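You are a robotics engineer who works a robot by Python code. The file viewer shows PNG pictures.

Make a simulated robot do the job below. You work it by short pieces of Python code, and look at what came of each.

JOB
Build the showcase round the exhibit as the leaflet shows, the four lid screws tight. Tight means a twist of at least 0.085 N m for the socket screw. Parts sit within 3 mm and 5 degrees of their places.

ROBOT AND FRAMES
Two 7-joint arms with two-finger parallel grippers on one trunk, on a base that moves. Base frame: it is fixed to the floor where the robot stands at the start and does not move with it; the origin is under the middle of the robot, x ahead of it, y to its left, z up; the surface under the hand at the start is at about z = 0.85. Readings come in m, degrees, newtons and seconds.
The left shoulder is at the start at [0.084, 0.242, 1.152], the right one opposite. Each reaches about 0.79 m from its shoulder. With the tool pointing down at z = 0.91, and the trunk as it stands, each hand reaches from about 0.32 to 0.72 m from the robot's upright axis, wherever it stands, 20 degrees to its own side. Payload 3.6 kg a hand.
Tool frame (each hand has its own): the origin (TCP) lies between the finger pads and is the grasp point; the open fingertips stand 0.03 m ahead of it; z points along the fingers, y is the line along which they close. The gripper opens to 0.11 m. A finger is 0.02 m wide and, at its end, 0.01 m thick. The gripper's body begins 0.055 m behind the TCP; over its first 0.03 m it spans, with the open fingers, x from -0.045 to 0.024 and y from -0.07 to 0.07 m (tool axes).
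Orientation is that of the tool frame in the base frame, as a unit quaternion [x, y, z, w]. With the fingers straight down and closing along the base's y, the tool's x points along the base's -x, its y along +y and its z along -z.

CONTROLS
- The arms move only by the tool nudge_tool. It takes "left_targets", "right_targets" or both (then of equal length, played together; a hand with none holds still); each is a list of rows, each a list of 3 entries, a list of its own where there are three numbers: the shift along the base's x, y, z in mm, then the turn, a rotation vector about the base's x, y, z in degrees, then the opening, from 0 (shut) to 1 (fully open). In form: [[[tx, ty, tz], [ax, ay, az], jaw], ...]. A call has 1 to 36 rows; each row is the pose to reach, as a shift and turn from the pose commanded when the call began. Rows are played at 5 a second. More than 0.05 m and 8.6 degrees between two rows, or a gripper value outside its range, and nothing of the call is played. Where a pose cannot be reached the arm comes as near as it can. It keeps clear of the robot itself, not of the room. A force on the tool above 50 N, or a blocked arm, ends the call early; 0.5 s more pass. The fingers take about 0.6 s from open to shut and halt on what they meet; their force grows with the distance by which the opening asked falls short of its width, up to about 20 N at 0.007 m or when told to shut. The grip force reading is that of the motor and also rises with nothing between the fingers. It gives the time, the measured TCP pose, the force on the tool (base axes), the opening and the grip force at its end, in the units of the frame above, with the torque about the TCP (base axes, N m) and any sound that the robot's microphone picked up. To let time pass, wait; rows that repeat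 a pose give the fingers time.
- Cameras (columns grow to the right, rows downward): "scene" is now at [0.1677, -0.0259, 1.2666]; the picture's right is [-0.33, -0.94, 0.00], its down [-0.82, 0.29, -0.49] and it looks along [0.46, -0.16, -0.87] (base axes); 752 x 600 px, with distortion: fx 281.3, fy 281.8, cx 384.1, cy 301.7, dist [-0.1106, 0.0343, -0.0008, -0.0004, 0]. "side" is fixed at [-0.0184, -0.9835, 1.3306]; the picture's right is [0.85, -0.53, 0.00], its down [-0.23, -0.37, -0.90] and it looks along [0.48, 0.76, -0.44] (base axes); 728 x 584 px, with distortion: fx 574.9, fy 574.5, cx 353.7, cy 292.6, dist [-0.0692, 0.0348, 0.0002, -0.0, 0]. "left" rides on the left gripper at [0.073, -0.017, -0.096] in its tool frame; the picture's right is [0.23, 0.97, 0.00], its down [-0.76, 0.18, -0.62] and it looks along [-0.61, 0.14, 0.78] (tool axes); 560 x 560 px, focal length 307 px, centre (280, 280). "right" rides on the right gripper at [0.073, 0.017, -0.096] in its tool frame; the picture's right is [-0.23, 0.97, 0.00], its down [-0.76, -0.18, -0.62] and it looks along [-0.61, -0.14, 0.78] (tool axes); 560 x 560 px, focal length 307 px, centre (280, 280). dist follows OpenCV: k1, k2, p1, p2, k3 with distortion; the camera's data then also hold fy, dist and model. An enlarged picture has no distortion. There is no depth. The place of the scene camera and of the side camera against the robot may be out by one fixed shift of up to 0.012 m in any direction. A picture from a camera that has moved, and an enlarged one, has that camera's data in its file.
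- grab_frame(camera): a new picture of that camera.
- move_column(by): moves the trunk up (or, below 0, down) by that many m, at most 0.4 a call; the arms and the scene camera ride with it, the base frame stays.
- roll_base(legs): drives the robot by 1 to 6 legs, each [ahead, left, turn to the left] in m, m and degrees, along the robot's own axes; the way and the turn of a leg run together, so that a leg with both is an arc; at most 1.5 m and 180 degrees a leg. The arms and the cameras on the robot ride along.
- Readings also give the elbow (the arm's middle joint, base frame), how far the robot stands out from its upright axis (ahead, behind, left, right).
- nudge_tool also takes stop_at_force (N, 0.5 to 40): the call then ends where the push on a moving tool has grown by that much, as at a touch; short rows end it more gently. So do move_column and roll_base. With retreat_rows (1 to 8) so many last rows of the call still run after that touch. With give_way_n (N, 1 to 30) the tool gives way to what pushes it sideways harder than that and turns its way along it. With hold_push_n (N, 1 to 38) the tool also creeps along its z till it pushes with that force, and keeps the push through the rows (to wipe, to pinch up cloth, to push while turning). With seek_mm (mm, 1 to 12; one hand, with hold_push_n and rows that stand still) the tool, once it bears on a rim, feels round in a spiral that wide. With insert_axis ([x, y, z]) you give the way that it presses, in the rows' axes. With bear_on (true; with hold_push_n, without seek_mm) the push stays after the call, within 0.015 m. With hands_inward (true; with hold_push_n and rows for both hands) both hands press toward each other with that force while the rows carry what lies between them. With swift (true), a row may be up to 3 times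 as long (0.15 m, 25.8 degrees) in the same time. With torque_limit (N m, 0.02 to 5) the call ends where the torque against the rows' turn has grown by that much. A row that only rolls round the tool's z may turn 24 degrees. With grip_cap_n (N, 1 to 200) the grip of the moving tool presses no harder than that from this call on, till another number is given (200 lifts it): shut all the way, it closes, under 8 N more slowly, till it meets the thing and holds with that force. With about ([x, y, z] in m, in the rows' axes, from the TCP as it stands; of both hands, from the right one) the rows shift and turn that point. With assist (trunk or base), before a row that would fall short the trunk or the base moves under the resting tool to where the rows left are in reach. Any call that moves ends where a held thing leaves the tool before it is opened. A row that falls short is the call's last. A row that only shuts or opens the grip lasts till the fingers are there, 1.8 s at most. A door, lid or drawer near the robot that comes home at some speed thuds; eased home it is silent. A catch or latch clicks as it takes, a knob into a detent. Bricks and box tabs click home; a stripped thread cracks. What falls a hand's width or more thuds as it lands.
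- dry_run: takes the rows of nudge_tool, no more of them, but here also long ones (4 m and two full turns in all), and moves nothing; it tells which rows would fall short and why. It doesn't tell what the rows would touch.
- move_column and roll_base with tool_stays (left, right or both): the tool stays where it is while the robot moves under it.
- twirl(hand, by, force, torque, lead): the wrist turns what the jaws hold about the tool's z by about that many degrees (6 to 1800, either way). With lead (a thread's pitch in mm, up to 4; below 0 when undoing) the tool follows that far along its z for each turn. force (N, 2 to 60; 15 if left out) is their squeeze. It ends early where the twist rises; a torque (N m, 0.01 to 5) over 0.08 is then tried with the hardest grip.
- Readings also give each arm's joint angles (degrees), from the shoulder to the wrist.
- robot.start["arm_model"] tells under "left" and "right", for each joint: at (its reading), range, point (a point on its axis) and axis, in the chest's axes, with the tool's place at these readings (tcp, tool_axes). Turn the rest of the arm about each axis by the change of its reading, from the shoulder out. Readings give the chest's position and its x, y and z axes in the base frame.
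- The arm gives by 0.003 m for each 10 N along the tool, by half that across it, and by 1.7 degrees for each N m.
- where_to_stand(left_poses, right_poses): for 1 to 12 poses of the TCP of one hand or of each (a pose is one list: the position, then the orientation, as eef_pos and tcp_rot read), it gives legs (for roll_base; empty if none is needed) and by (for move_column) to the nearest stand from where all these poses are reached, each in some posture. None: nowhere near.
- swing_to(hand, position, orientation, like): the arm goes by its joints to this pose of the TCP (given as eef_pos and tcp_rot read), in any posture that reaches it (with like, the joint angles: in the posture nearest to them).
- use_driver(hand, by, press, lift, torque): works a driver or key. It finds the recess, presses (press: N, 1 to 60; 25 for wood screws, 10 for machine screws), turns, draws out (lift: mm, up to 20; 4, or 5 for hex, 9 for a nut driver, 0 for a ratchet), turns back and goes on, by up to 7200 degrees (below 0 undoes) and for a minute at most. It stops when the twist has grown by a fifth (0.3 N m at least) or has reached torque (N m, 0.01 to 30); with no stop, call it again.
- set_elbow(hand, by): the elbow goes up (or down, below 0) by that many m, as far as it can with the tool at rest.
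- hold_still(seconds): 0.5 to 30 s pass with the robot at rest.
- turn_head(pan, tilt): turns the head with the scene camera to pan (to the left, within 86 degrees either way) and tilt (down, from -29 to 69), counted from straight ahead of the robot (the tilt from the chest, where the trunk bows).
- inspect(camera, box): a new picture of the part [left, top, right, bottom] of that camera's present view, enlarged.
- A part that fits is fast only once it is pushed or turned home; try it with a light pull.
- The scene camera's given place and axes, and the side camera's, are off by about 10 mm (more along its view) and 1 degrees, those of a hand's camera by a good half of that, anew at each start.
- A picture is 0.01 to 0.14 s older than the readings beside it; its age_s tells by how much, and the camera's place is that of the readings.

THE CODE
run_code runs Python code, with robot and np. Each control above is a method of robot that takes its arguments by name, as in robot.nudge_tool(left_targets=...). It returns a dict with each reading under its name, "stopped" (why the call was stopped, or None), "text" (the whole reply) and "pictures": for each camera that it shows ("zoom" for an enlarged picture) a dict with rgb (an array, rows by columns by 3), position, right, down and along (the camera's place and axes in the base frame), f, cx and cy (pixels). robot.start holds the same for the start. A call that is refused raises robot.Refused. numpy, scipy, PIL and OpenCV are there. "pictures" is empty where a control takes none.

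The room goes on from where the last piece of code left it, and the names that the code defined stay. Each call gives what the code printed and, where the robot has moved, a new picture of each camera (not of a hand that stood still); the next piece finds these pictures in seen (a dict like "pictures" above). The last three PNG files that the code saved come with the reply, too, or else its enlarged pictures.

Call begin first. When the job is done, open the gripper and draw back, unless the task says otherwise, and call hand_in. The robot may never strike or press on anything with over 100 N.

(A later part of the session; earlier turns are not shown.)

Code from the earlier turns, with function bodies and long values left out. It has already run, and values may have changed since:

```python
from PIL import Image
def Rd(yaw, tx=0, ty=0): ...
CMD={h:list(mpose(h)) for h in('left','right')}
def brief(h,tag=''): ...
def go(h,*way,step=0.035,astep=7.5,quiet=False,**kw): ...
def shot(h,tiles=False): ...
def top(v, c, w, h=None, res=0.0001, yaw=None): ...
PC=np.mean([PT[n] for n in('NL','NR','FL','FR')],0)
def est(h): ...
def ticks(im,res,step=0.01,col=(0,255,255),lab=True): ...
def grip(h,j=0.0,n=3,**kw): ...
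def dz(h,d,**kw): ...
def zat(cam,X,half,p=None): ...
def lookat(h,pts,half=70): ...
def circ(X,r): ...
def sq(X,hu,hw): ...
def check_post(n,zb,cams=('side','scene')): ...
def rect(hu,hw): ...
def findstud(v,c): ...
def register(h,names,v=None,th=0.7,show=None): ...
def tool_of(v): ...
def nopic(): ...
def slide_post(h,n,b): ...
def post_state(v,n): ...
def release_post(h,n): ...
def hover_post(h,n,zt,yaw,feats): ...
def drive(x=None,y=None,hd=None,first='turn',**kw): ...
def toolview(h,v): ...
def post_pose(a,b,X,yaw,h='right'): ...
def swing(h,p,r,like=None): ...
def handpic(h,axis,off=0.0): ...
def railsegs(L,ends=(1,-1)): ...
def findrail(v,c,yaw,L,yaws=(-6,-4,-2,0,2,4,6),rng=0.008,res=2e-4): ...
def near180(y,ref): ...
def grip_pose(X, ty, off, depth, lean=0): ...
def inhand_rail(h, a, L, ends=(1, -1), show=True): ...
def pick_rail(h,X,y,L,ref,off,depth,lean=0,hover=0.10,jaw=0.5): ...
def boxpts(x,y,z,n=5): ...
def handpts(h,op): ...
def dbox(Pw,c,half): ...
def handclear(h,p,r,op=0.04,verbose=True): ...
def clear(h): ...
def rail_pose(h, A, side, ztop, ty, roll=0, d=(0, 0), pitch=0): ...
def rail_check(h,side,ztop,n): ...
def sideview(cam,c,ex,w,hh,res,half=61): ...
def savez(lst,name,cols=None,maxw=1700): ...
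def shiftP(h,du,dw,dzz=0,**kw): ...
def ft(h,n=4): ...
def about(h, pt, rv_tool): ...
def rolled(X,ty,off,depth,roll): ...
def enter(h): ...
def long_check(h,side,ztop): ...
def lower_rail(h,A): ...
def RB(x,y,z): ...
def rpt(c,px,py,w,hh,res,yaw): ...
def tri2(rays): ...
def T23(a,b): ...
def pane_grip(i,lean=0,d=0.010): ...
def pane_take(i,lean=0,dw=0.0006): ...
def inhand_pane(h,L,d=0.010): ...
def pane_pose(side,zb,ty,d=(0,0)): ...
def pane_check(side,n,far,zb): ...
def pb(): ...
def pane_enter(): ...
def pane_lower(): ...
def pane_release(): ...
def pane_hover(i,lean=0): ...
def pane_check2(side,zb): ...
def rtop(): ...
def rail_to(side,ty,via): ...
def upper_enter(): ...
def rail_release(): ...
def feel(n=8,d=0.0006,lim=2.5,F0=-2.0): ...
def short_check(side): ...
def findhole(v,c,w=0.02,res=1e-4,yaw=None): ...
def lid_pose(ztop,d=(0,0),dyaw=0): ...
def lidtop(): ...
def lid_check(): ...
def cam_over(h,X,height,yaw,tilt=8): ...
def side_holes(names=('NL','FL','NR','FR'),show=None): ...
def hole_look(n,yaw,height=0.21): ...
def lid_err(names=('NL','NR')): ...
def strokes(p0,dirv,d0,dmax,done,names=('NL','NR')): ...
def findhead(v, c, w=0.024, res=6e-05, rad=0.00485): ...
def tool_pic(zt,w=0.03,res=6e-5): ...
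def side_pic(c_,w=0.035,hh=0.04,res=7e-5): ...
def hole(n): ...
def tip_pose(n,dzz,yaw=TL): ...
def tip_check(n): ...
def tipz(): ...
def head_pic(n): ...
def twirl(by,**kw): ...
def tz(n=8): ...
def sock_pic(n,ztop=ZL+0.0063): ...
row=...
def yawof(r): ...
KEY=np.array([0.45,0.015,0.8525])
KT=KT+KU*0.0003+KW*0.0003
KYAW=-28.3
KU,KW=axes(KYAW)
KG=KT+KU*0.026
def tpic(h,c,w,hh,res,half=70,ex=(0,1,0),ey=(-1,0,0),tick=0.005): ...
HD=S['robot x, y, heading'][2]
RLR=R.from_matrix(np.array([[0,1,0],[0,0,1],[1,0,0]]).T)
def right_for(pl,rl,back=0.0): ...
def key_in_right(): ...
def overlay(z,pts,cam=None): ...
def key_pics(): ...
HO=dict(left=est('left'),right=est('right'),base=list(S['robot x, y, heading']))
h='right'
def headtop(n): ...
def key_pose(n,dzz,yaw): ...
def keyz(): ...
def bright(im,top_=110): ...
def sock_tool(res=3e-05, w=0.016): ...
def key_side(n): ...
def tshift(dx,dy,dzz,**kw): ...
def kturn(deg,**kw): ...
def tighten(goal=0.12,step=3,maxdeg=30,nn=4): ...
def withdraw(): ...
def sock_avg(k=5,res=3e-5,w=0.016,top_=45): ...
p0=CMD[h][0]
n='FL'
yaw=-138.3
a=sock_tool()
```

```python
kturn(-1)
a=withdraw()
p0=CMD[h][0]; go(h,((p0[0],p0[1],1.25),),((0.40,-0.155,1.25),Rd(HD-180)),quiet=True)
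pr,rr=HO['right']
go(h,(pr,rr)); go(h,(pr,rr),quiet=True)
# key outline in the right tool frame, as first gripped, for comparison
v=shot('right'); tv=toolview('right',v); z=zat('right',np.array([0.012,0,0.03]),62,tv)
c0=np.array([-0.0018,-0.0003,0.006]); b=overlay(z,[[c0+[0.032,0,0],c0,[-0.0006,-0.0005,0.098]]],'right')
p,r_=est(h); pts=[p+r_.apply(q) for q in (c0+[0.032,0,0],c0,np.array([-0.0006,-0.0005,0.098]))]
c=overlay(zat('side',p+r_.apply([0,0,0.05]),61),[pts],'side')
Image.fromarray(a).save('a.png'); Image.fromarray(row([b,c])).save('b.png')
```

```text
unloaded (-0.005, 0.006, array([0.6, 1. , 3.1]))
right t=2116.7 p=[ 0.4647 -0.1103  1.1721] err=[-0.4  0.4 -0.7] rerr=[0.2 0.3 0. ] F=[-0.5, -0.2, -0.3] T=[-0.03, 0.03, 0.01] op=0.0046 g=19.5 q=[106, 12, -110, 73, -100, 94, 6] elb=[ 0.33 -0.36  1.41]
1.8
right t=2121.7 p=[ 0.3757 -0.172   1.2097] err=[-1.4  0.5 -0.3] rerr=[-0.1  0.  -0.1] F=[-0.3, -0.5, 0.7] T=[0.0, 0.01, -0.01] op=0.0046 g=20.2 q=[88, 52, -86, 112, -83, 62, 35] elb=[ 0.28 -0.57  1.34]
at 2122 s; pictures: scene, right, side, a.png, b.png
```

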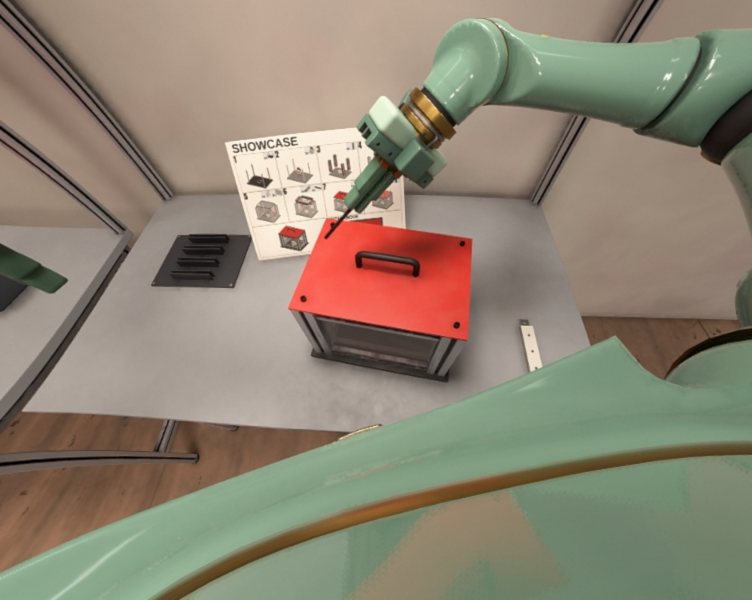

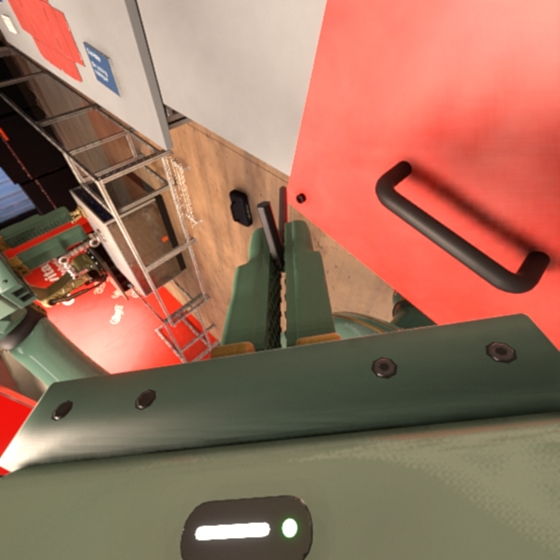

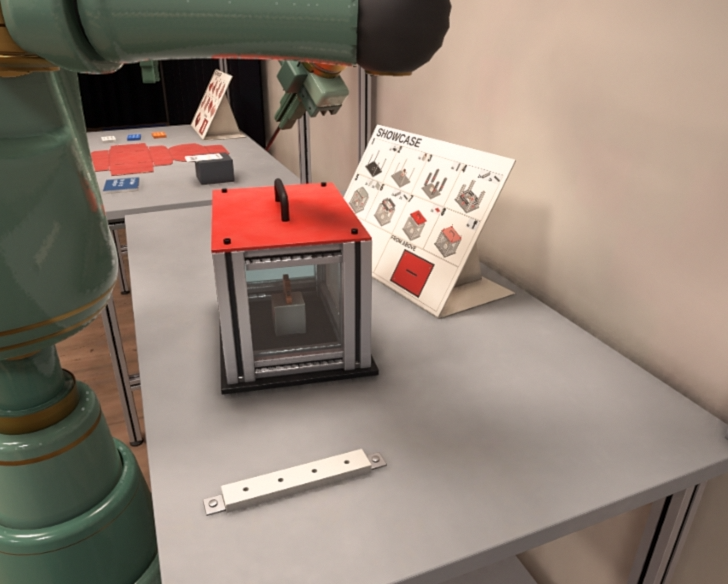

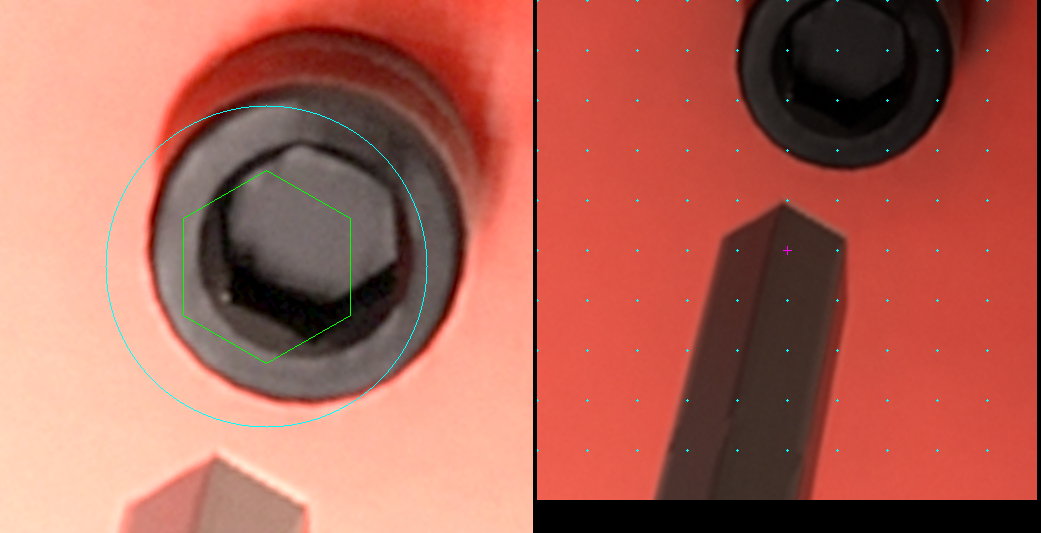

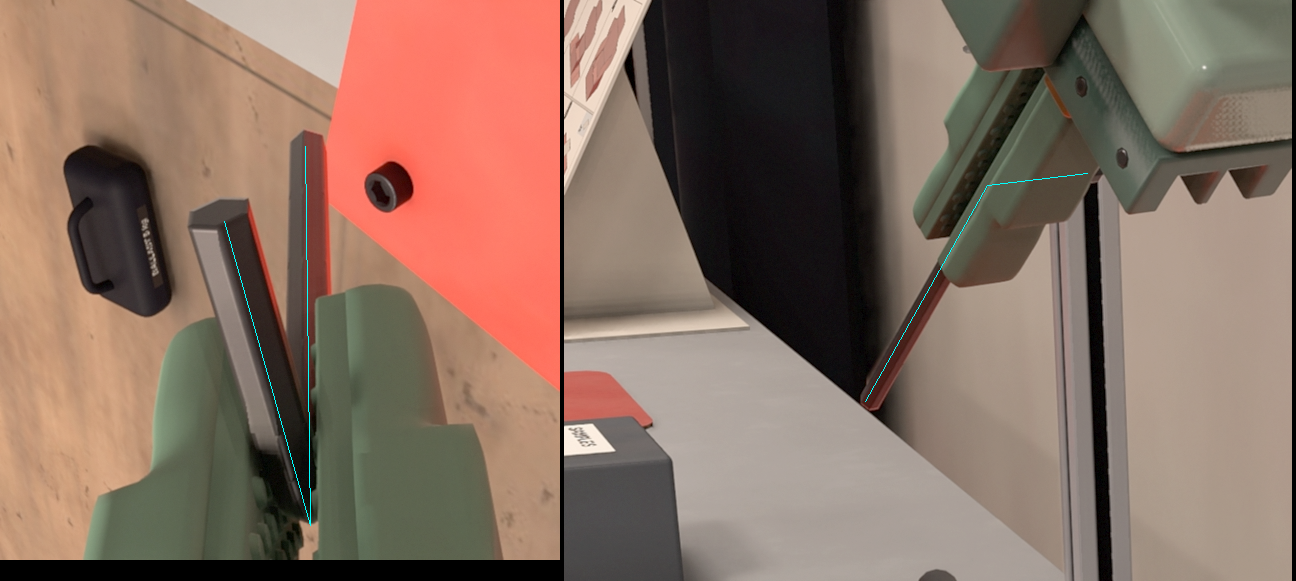

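```python
KRC=np.array([-0.0012,-0.0002,0.0055]); KLC=np.array([-0.066,0,0.0268])
def left_for(back=0.0):
    pr,rr=est('right'); rl=rr*RLR.inv(); return pr+rr.apply(KRC)-rl.apply(KLC+[0,0,back]),rl
h='left'
r=go(h,left_for(0.10)+(0.2,)); r=go(h,left_for(0.03)); 
r=go(h,left_for(0.0),stop_at_force=3,step=0.01)
def key_in_left():
    pr,rr=est('right'); pl,rl=est('left'); return [rl.inv().apply(pr+rr.apply(KRC+d)-pl).round(4) for d in ([0,0,0],[0,0,0.092],[0.032,0,0])]
print(key_in_left())
a=tpic(h,[0.0,0,0.0268],0.04,0.07,1.2e-4,80)
v=shot('right'); tv=toolview('right',v); b=zat('right',np.array([0.0,0,0.07]),47,tv)['rgb']
Image.fromarray(row([a,b,zat('scene',CMD[h][0],62)['rgb']])).save('a.png')
```

```text
left t=2124.5 p=[ 0.352  -0.0339  1.2477] err=[ 1.4  0.5 -1.6] rerr=[-0.3  0.1 -0.2] F=[-0.2, -0.8, 0.3] T=[0.0, 0.05, -0.03] op=0.0217 g=0.1 q=[75, 38, -62, 110, 123, -81, 0] elb=[0.15 0.31 1.28]
left t=2125.4 p=[ 0.361  -0.0804  1.1979] err=[ 0.3  1.5 -0.6] rerr=[-0.3  0.   0.1] F=[0.7, -0.3, 0.6] T=[0.0, -0.02, -0.02] op=0.0217 g=0.0 q=[70, 31, -66, 107, 112, -76, 0] elb=[0.18 0.28 1.26]
left t=2127.1 p=[ 0.3642 -0.1027  1.177 ] err=[ 0.2 -0.4 -0.4] rerr=[0.2 0.2 0.1] F=[-0.3, 0.1, -0.2] T=[-0.02, 0.0, -0.04] op=0.0217 g=0.0 q=[68, 27, -67, 105, 108, -75, 0] elb=[0.18 0.26 1.24]
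[array([-0.0667, -0.0008,  0.0265]), array([ 0.0253, -0.0006,  0.0269]), array([-0.0668,  0.0312,  0.0265])]
at 2127 s; pictures: scene, left, side, a.png
```

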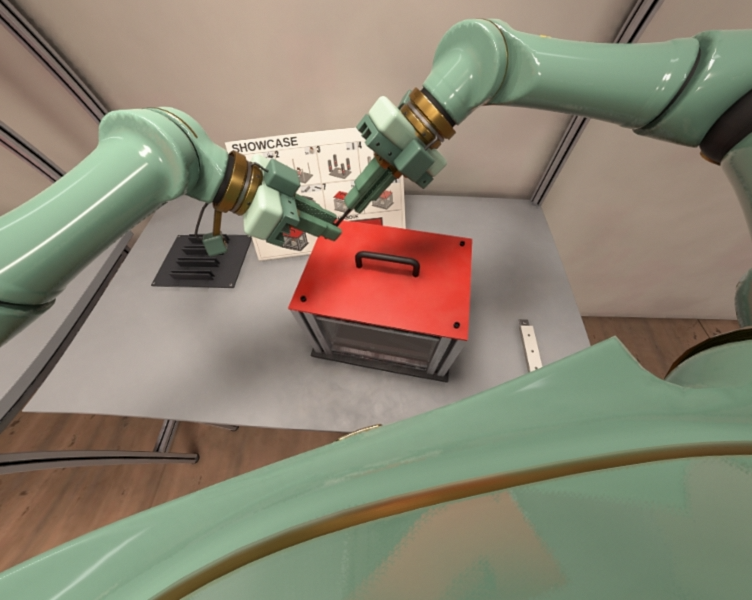

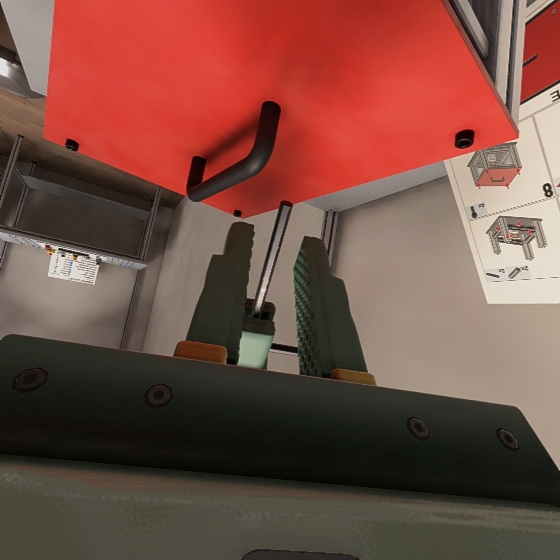

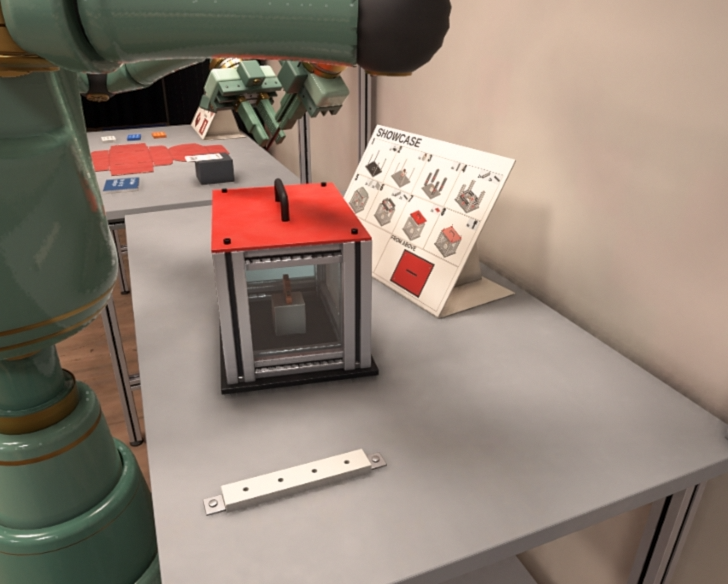

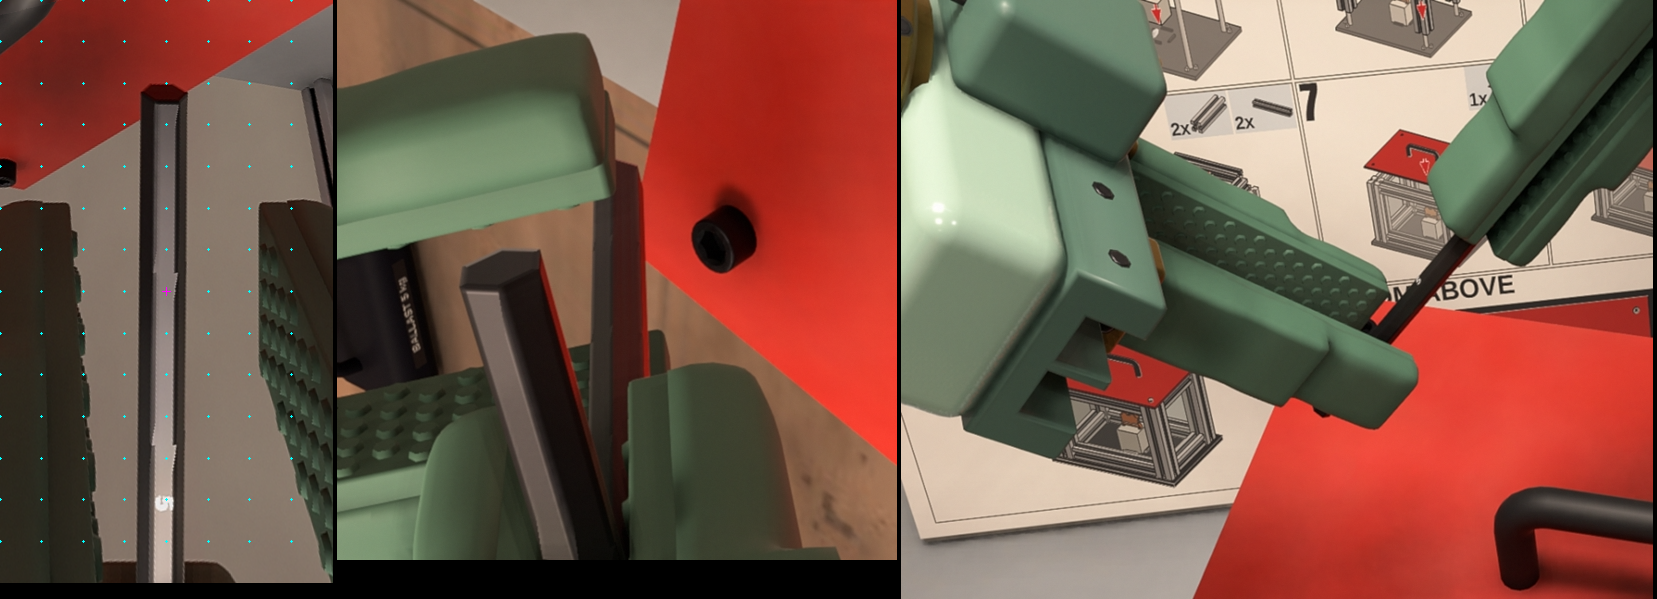

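```python
grip(h,0.0,4); brief('right')
a=tpic(h,[0.0,0,0.0268],0.04,0.07,1.2e-4,80)
v=shot('right'); tv=toolview('right',v); b=zat('right',np.array([0.0,0,0.07]),47,tv)['rgb']
Image.fromarray(row([a,b,zat('scene',CMD[h][0],62)['rgb']])).save('a.png')
```

```text
left t=2128.3 p=[ 0.3637 -0.1027  1.1774] err=[-0.5 -0.4  0.2] rerr=[ 0.2  0.  -0. ] F=[0.2, -0.4, -0.4] T=[0.0, -0.02, -0.03] op=0.0047 g=19.8 q=[68, 27, -67, 105, 108, -75, 0] elb=[0.18 0.26 1.24]
right t=2128.3 p=[ 0.3772 -0.1705  1.208 ] err=[ 0.4  2.  -1.9] rerr=[-0.1  0.1 -0.1] F=[0.4, 0.4, 0.6] T=[0.02, 0.03, -0.01] op=0.0046 g=20.4 q=[88, 52, -86, 112, -83, 63, 35] elb=[ 0.28 -0.56  1.34]
at 2128 s; pictures: scene, left, side, a.png
```

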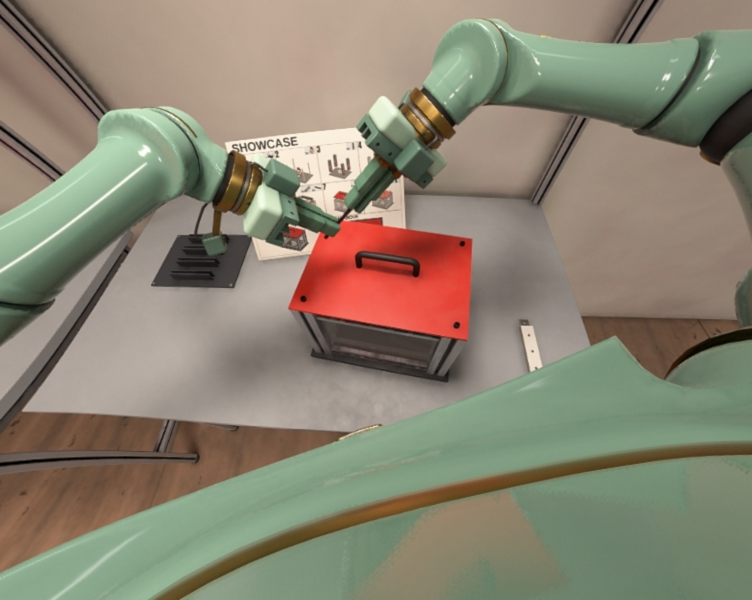

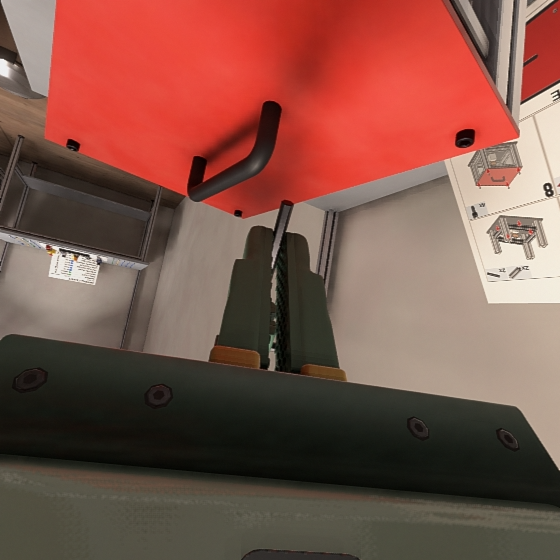

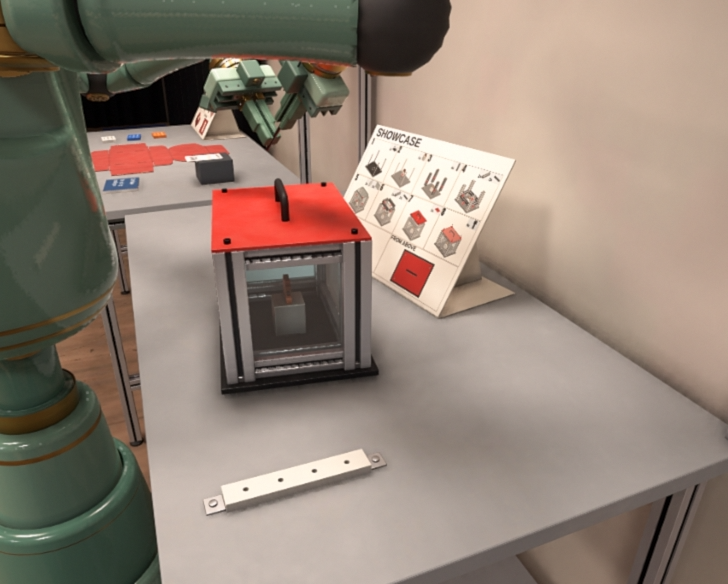

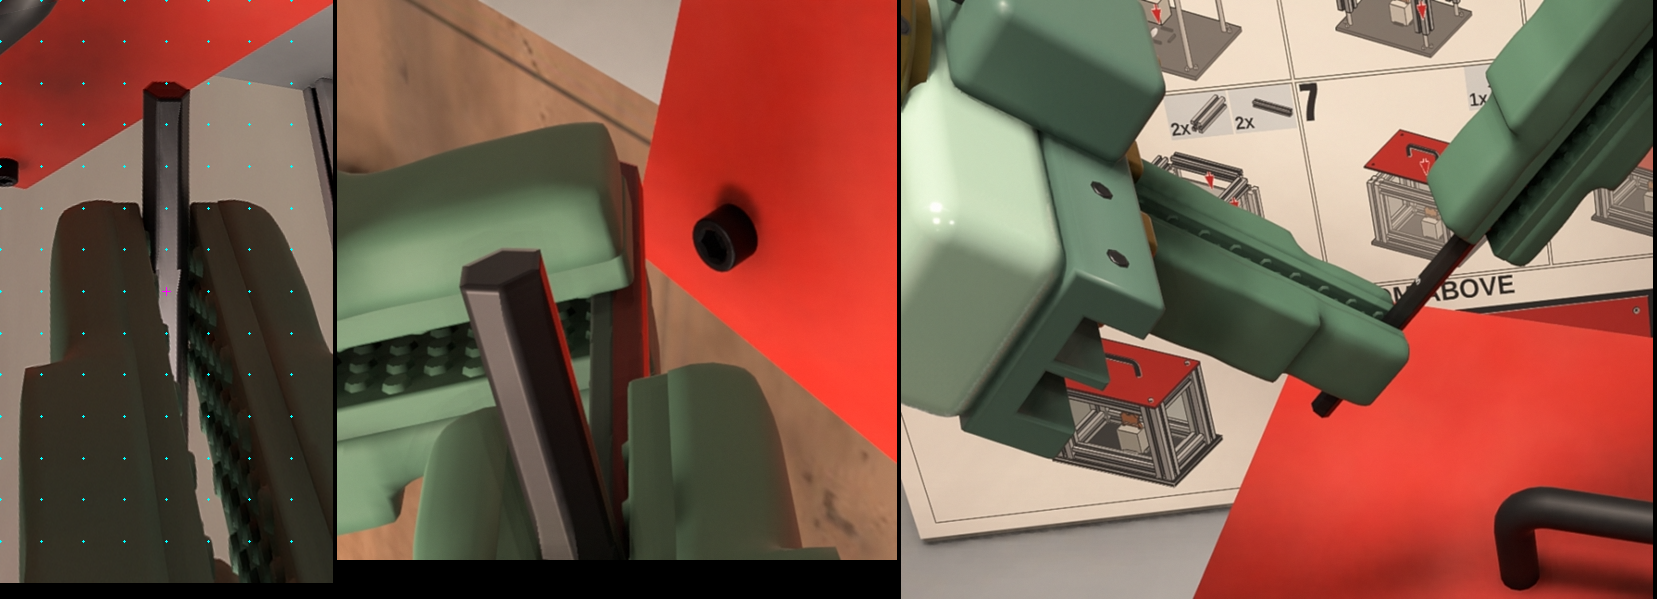

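```python
grip('right',0.2,3)
pr,rr=CMD['right']
r=go('right',(pr+rr.apply([0,0,-0.04]),),stop_at_force=4,step=0.01)
assert not r['bad']
r=go('right',(pr+rr.apply([0,0,-0.09]),),((0.35,-0.46,1.25),Rd(-170)))
h='left'
KG2=KT+KU*0.024
r=go(h,((0.40,0.075,1.19),Rd(KYAW)),((KG2[0]-0.005,KG2[1]+0.03,1.08),),((KG2[0],KG2[1]+0.002,1.03),))
r=go(h,((KG2[0],KG2[1],0.892),),stop_at_force=4)
Image.fromarray(tpic(h,[-0.02,0,0.0268],0.07,0.11,1.5e-4,110)).save('a.png')
```

```text
right t=2129.3 p=[ 0.3773 -0.1704  1.208 ] err=[ 0.5  2.1 -1.9] rerr=[-0.1  0.1 -0.1] F=[0.2, -0.1, 0.7] T=[0.0, 0.01, -0.02] op=0.0219 g=0.1 q=[88, 52, -86, 112, -83, 63, 35] elb=[ 0.28 -0.56  1.34]
right t=2131.4 p=[ 0.3812 -0.1983  1.2373] err=[-0.5  2.1 -0.8] rerr=[0.  0.1 0. ] F=[-0.3, 0.1, -0.1] T=[-0.03, -0.03, 0.05] op=0.0219 g=0.0 q=[91, 56, -84, 112, -80, 68, 30] elb=[ 0.26 -0.58  1.35]
right t=2133.9 p=[ 0.3508 -0.4596  1.25  ] err=[0.8 0.4 0. ] rerr=[ 0.1  0.1 -0. ] F=[-0.1, -0.3, 0.6] T=[0.02, -0.01, 0.01] op=0.0219 g=0.2 q=[113, 80, -95, 121, -124, 127, -3] elb=[ 0.15 -0.66  1.38]
left t=2137.4 p=[0.4414 0.0193 1.0303] err=[1.1 0.8 0.3] rerr=[ 0.1 -0.   0.1] F=[0.1, 0.1, 0.1] T=[-0.03, 0.01, 0.04] op=0.0047 g=19.8 q=[80, 15, -94, 70, 109, -94, 46] elb=[0.22 0.2  1.28]
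left t=2143.4 p=[0.4394 0.0156 0.8939] err=[-0.9 -0.9  1.9] rerr=[ 0.1 -0.  -0.1] F=[0.0, 0.3, -0.1] T=[0.05, 0.05, 0.03] op=0.0047 g=19.7 q=[65, 5, -94, 47, 96, -79, 30] elb=[0.21 0.14 1.21]
at 2143 s; pictures: scene, right, left, side, a.png
```

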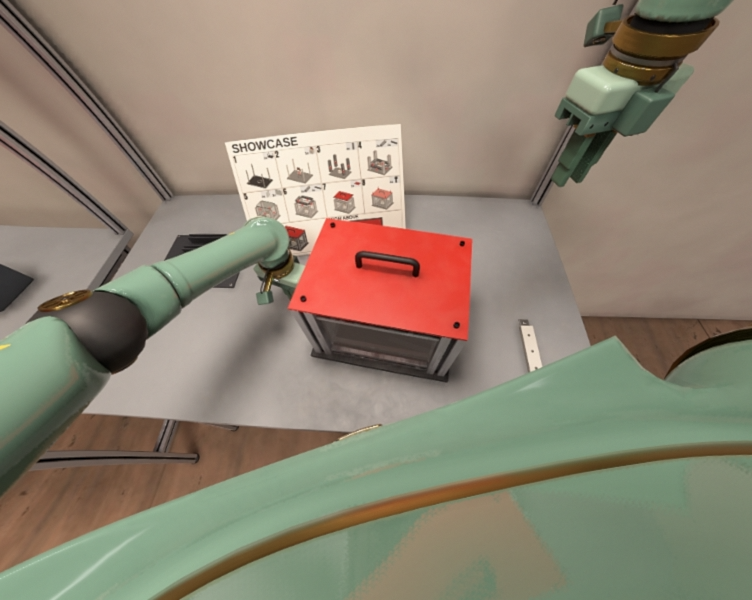

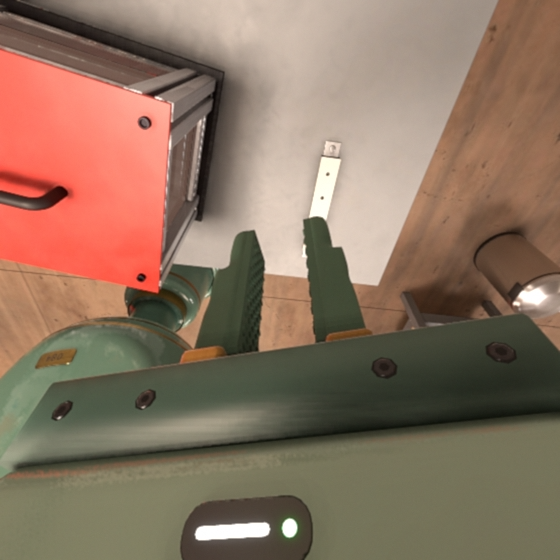

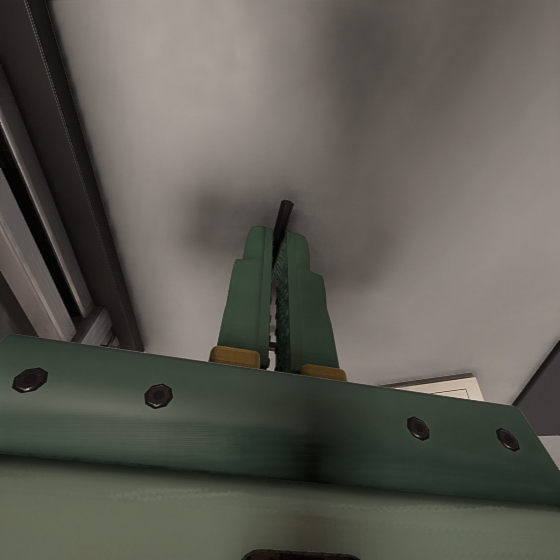

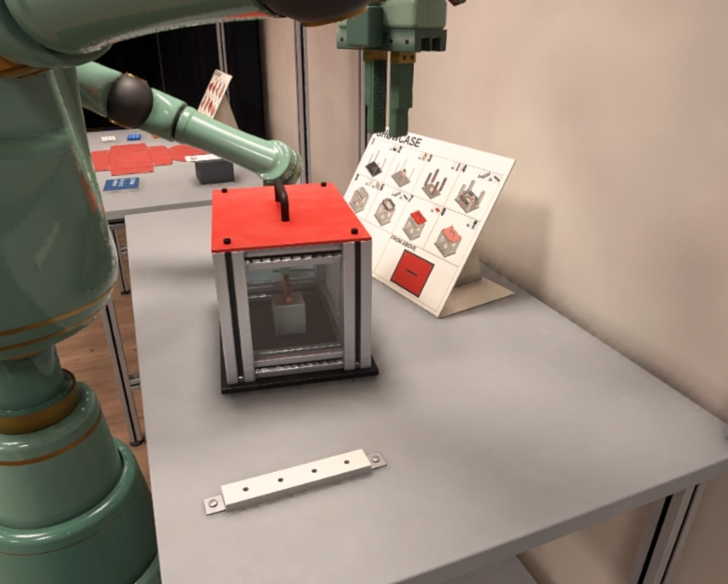

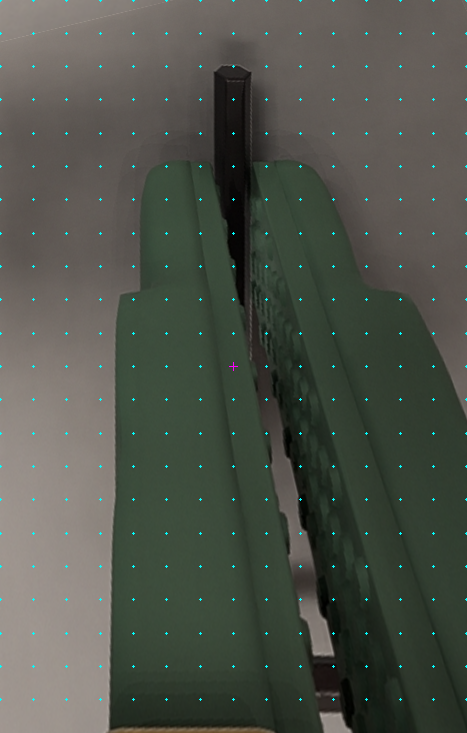

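```python
r=dz(h,-0.015,stop_at_force=3,step=0.003,gain=0)
p,rr=est(h); print(p)
if p[2]<0.883:
    dz(h,0.0004,gain=0,quiet=True)
    grip(h,0.2,3)
    r=dz(h,0.02,stop_at_force=5,step=0.005)
    r=go(h,((KG[0],KG[1],0.96),Rd(KYAW)),stop_at_force=5)
    r=go(h,((KG[0]+0.005,KG[1]+0.02,1.06),Rd(KYAW),0.5),((0.45,0.06,1.12),Rd(-10),0.6)); dz(h,0,quiet=True)
    v=lookat(h,[KEY],70)
    Image.fromarray(ticks(top(v,KEY,0.2,res=2.5e-4,yaw=0)[0],2.5e-4,0.01)).save('a.png')
```

```text
>> stopped in row 5 (left hand): the force on the tool changed by as much as was asked; the commanded pose now lies on the row's line, as far along as the tool got
STOP left t=2145.2 p=[0.4416 0.0162 0.8799] err=[  1.3  -0.3 -12.6] rerr=[-0.  -0.  -0.1] F=[0.2, -0.2, 0.4] T=[0.04, 0.08, -0.04] op=0.0047 g=19.9 q=[63, 4, -93, 43, 95, -78, 27] elb=[0.21 0.13 1.2 ]
[0.4409 0.0166 0.8803]
left t=2146.5 p=[0.4408 0.0165 0.8805] err=[-0.1 -0.1 -0.2] rerr=[-0.  0. -0.] F=[0.7, -0.3, 0.3] T=[0.0, 0.01, 0.03] op=0.0217 g=0.0 q=[63, 4, -93, 43, 95, -78, 27] elb=[0.21 0.14 1.2 ]
left t=2147.8 p=[0.4409 0.0174 0.9016] err=[0.  0.8 0.9] rerr=[-0.   0.   0.1] F=[-0.1, 0.3, 0.3] T=[0.0, -0.01, -0.02] op=0.0217 g=0.1 q=[65, 6, -93, 48, 96, -80, 31] elb=[0.21 0.15 1.21]
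left t=2150.6 p=[0.443  0.0154 0.9599] err=[ 0.9 -0.2 -0.1] rerr=[ 0.  -0.   0.1] F=[-0.8, -0.1, 0.3] T=[0.0, 0.03, 0.02] op=0.0217 g=0.1 q=[71, 11, -92, 60, 100, -89, 39] elb=[0.22 0.18 1.23]
left t=2152.3 p=[0.4502 0.0575 1.1193] err=[ 0.2 -2.5 -0.7] rerr=[0. 0. 0.] F=[0.1, 0.3, -0.4] T=[0.01, 0.02, 0.01] op=0.0656 g=0.1 q=[89, 21, -92, 74, 120, -104, 65] elb=[0.22 0.23 1.33]
at 2153 s; pictures: scene, left, side, a.png
```

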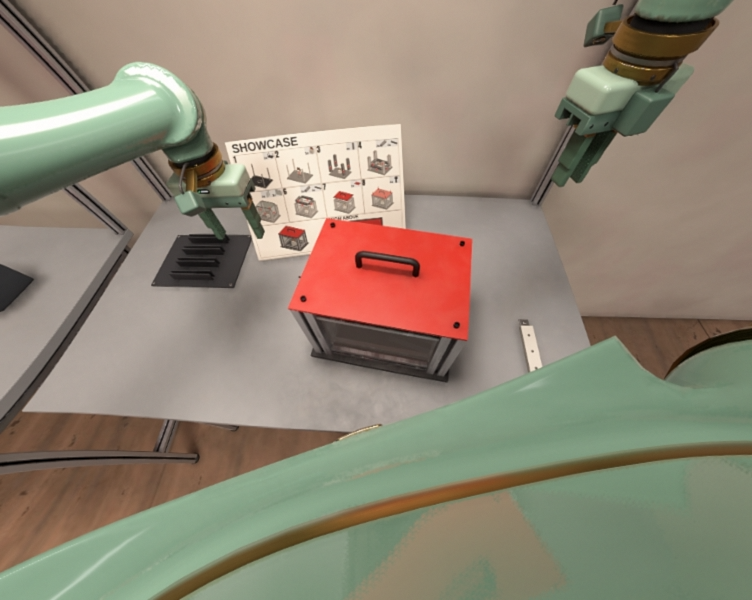

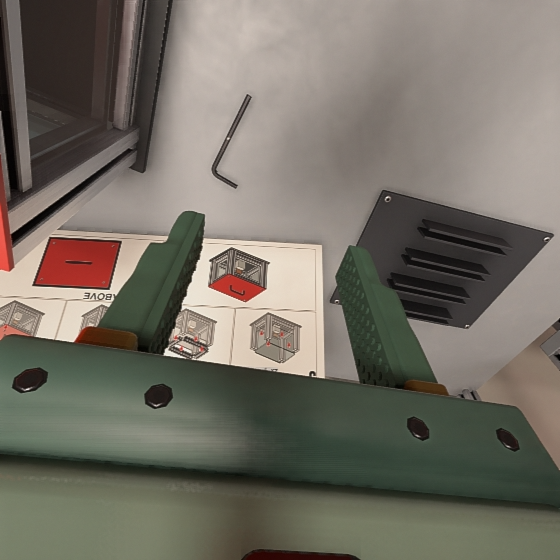

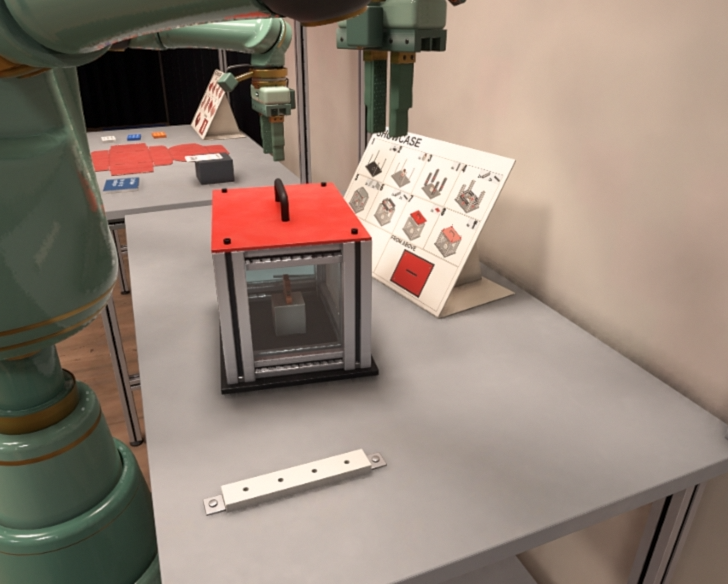

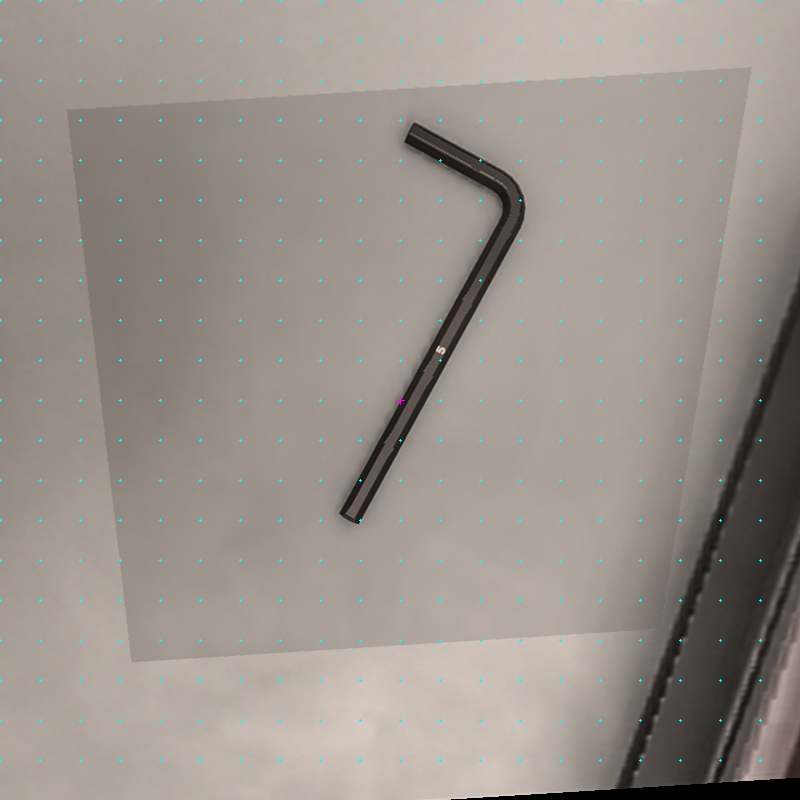

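```python
go('left',((0.40,0.12,1.20),Rd(-20),0.6),(np.array(RB(0.38,0.28,1.26)),Rd(HD-38),1.0))
grip('right',1.0,3)
Image.fromarray(zat('side',np.array([PC[0],PC[1],0.97]),125)['rgb']).save('a.png')
Image.fromarray(zat('scene',np.array([PC[0],PC[1],0.99]),125)['rgb']).save('b.png')
Image.fromarray(robot.inspect(camera='side',box=[345,120,525,320])['pictures']['zoom']['rgb']).save('c.png')
```

```text
left t=2155.0 p=[0.2719 0.1959 1.2604] err=[-0.4 -0.5  0.4] rerr=[-0.3  0.3  0. ] F=[-0.5, -0.1, 0.3] T=[0.0, 0.03, -0.02] op=0.1097 g=0.0 q=[109, 62, -91, 117, 146, -122, 60] elb=[0.05 0.38 1.4 ]
right t=2156.4 p=[ 0.3503 -0.4586  1.2505] err=[0.1 1.2 0.4] rerr=[ 0.   0.2 -0. ] F=[-0.1, 0.6, -0.3] T=[0.0, 0.0, 0.01] op=0.1095 g=0.1 q=[113, 80, -95, 121, -124, 127, -3] elb=[ 0.15 -0.66  1.38]
at 2156 s; pictures: scene, right, left, side, a.png, b.png, c.png
```

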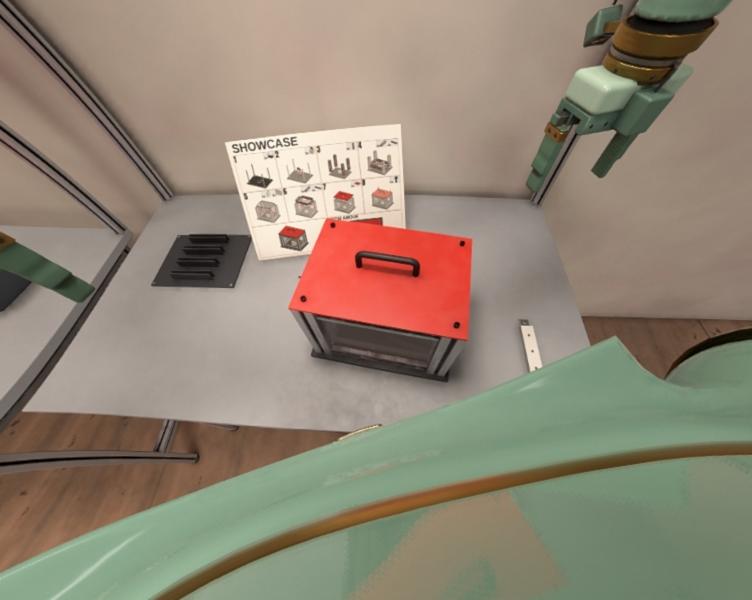

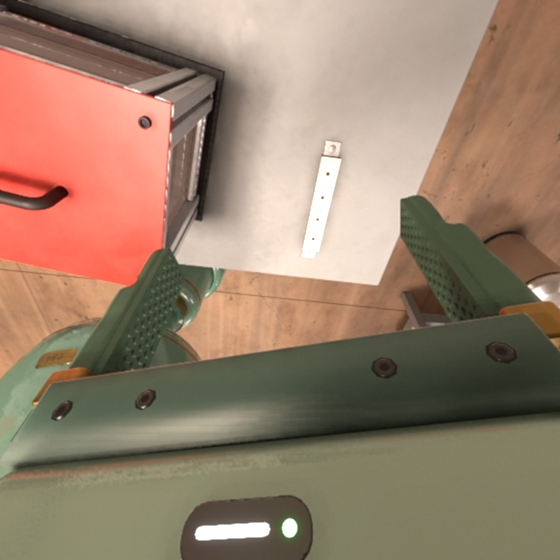

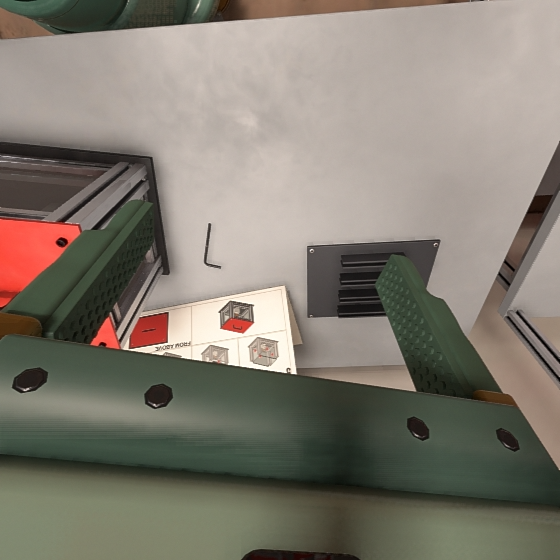

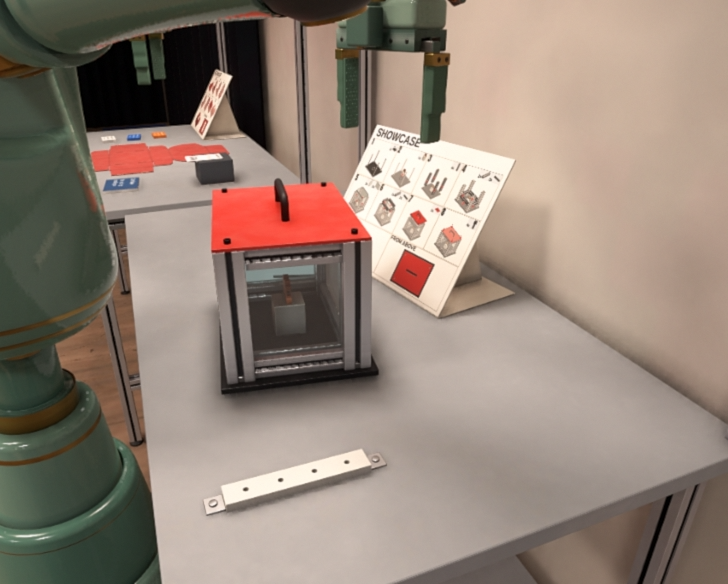

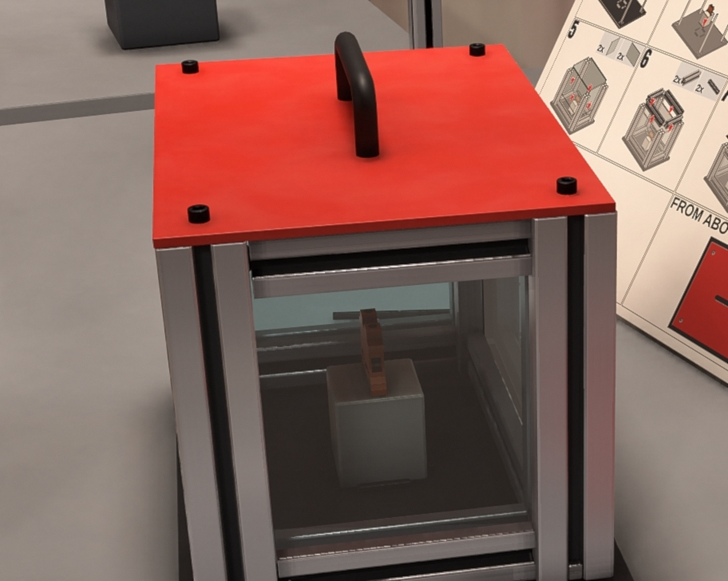

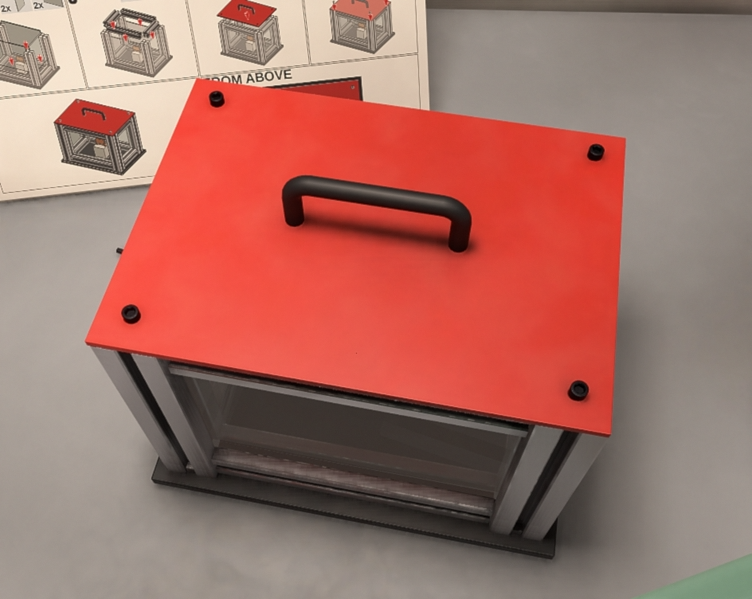

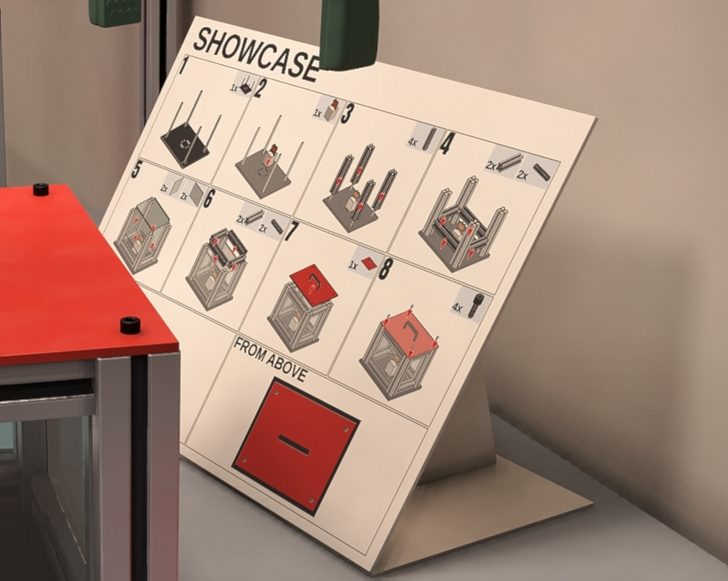

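```python
drive(-0.16,-0.16,10.2); brief('left'); brief('right')
```

```text
base [-0.1586, -0.1628, 10.2] stopped None chest [-0.1454, -0.1588, 1.35]
left t=2158.2 p=[0.1627 0.1829 1.2604] err=[-0.9 -0.5  0.1] rerr=[-0.1 -0.  -0.1] F=[-0.5, 0.0, -0.5] T=[0.0, -0.02, -0.03] op=0.1097 g=0.1 q=[110, 62, -91, 118, 146, -122, 61] elb=[-0.05  0.37  1.4 ]
right t=2158.2 p=[ 0.2432 -0.4724  1.2497] err=[ 0.4  0.2 -0.1] rerr=[ 0.  0. -0.] F=[0.5, 0.1, 0.0] T=[-0.02, 0.05, 0.0] op=0.1095 g=0.1 q=[113, 80, -95, 121, -124, 127, -3] elb=[ 0.05 -0.68  1.38]
at 2158 s; pictures: scene, right, left, side
```

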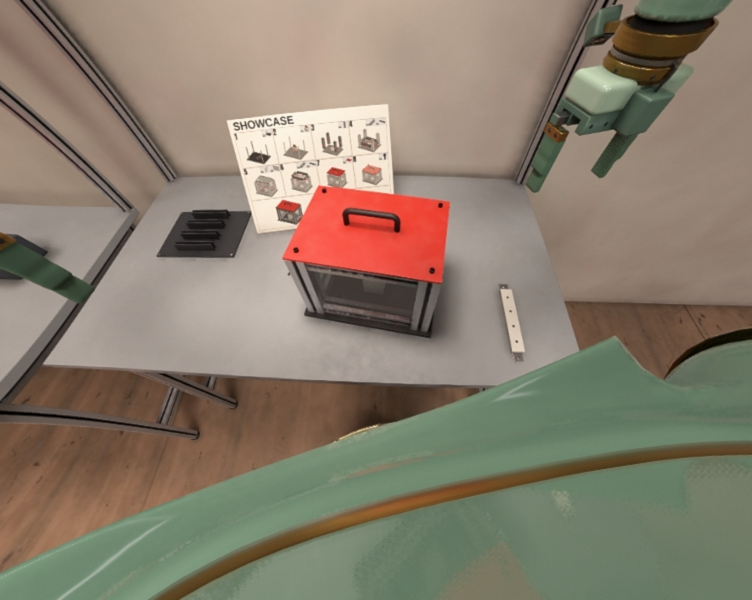

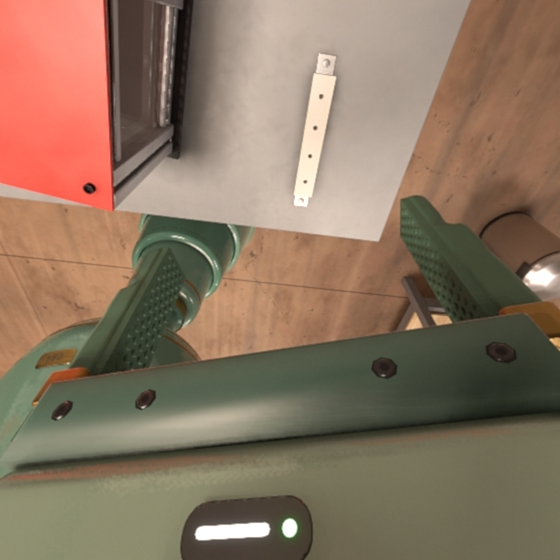

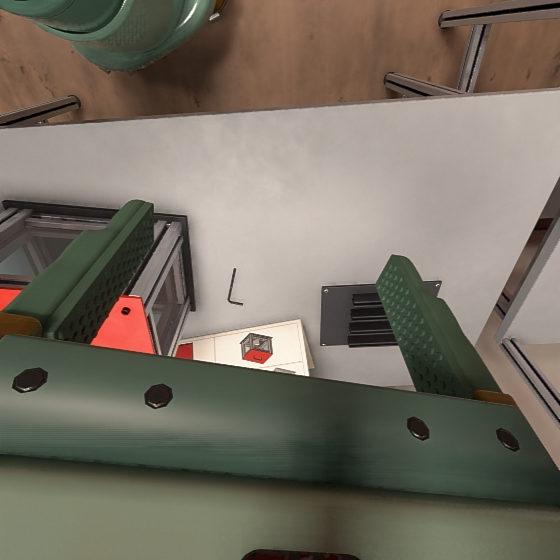

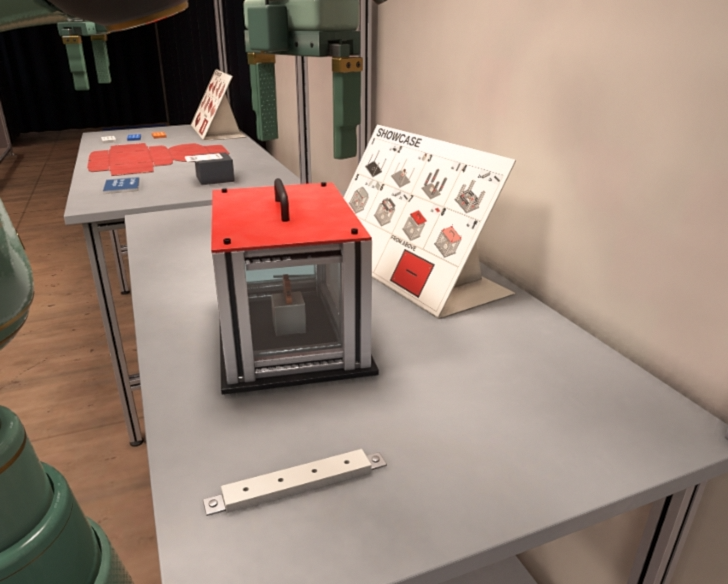

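Request:
hand_in()

```text
Handed in.
```

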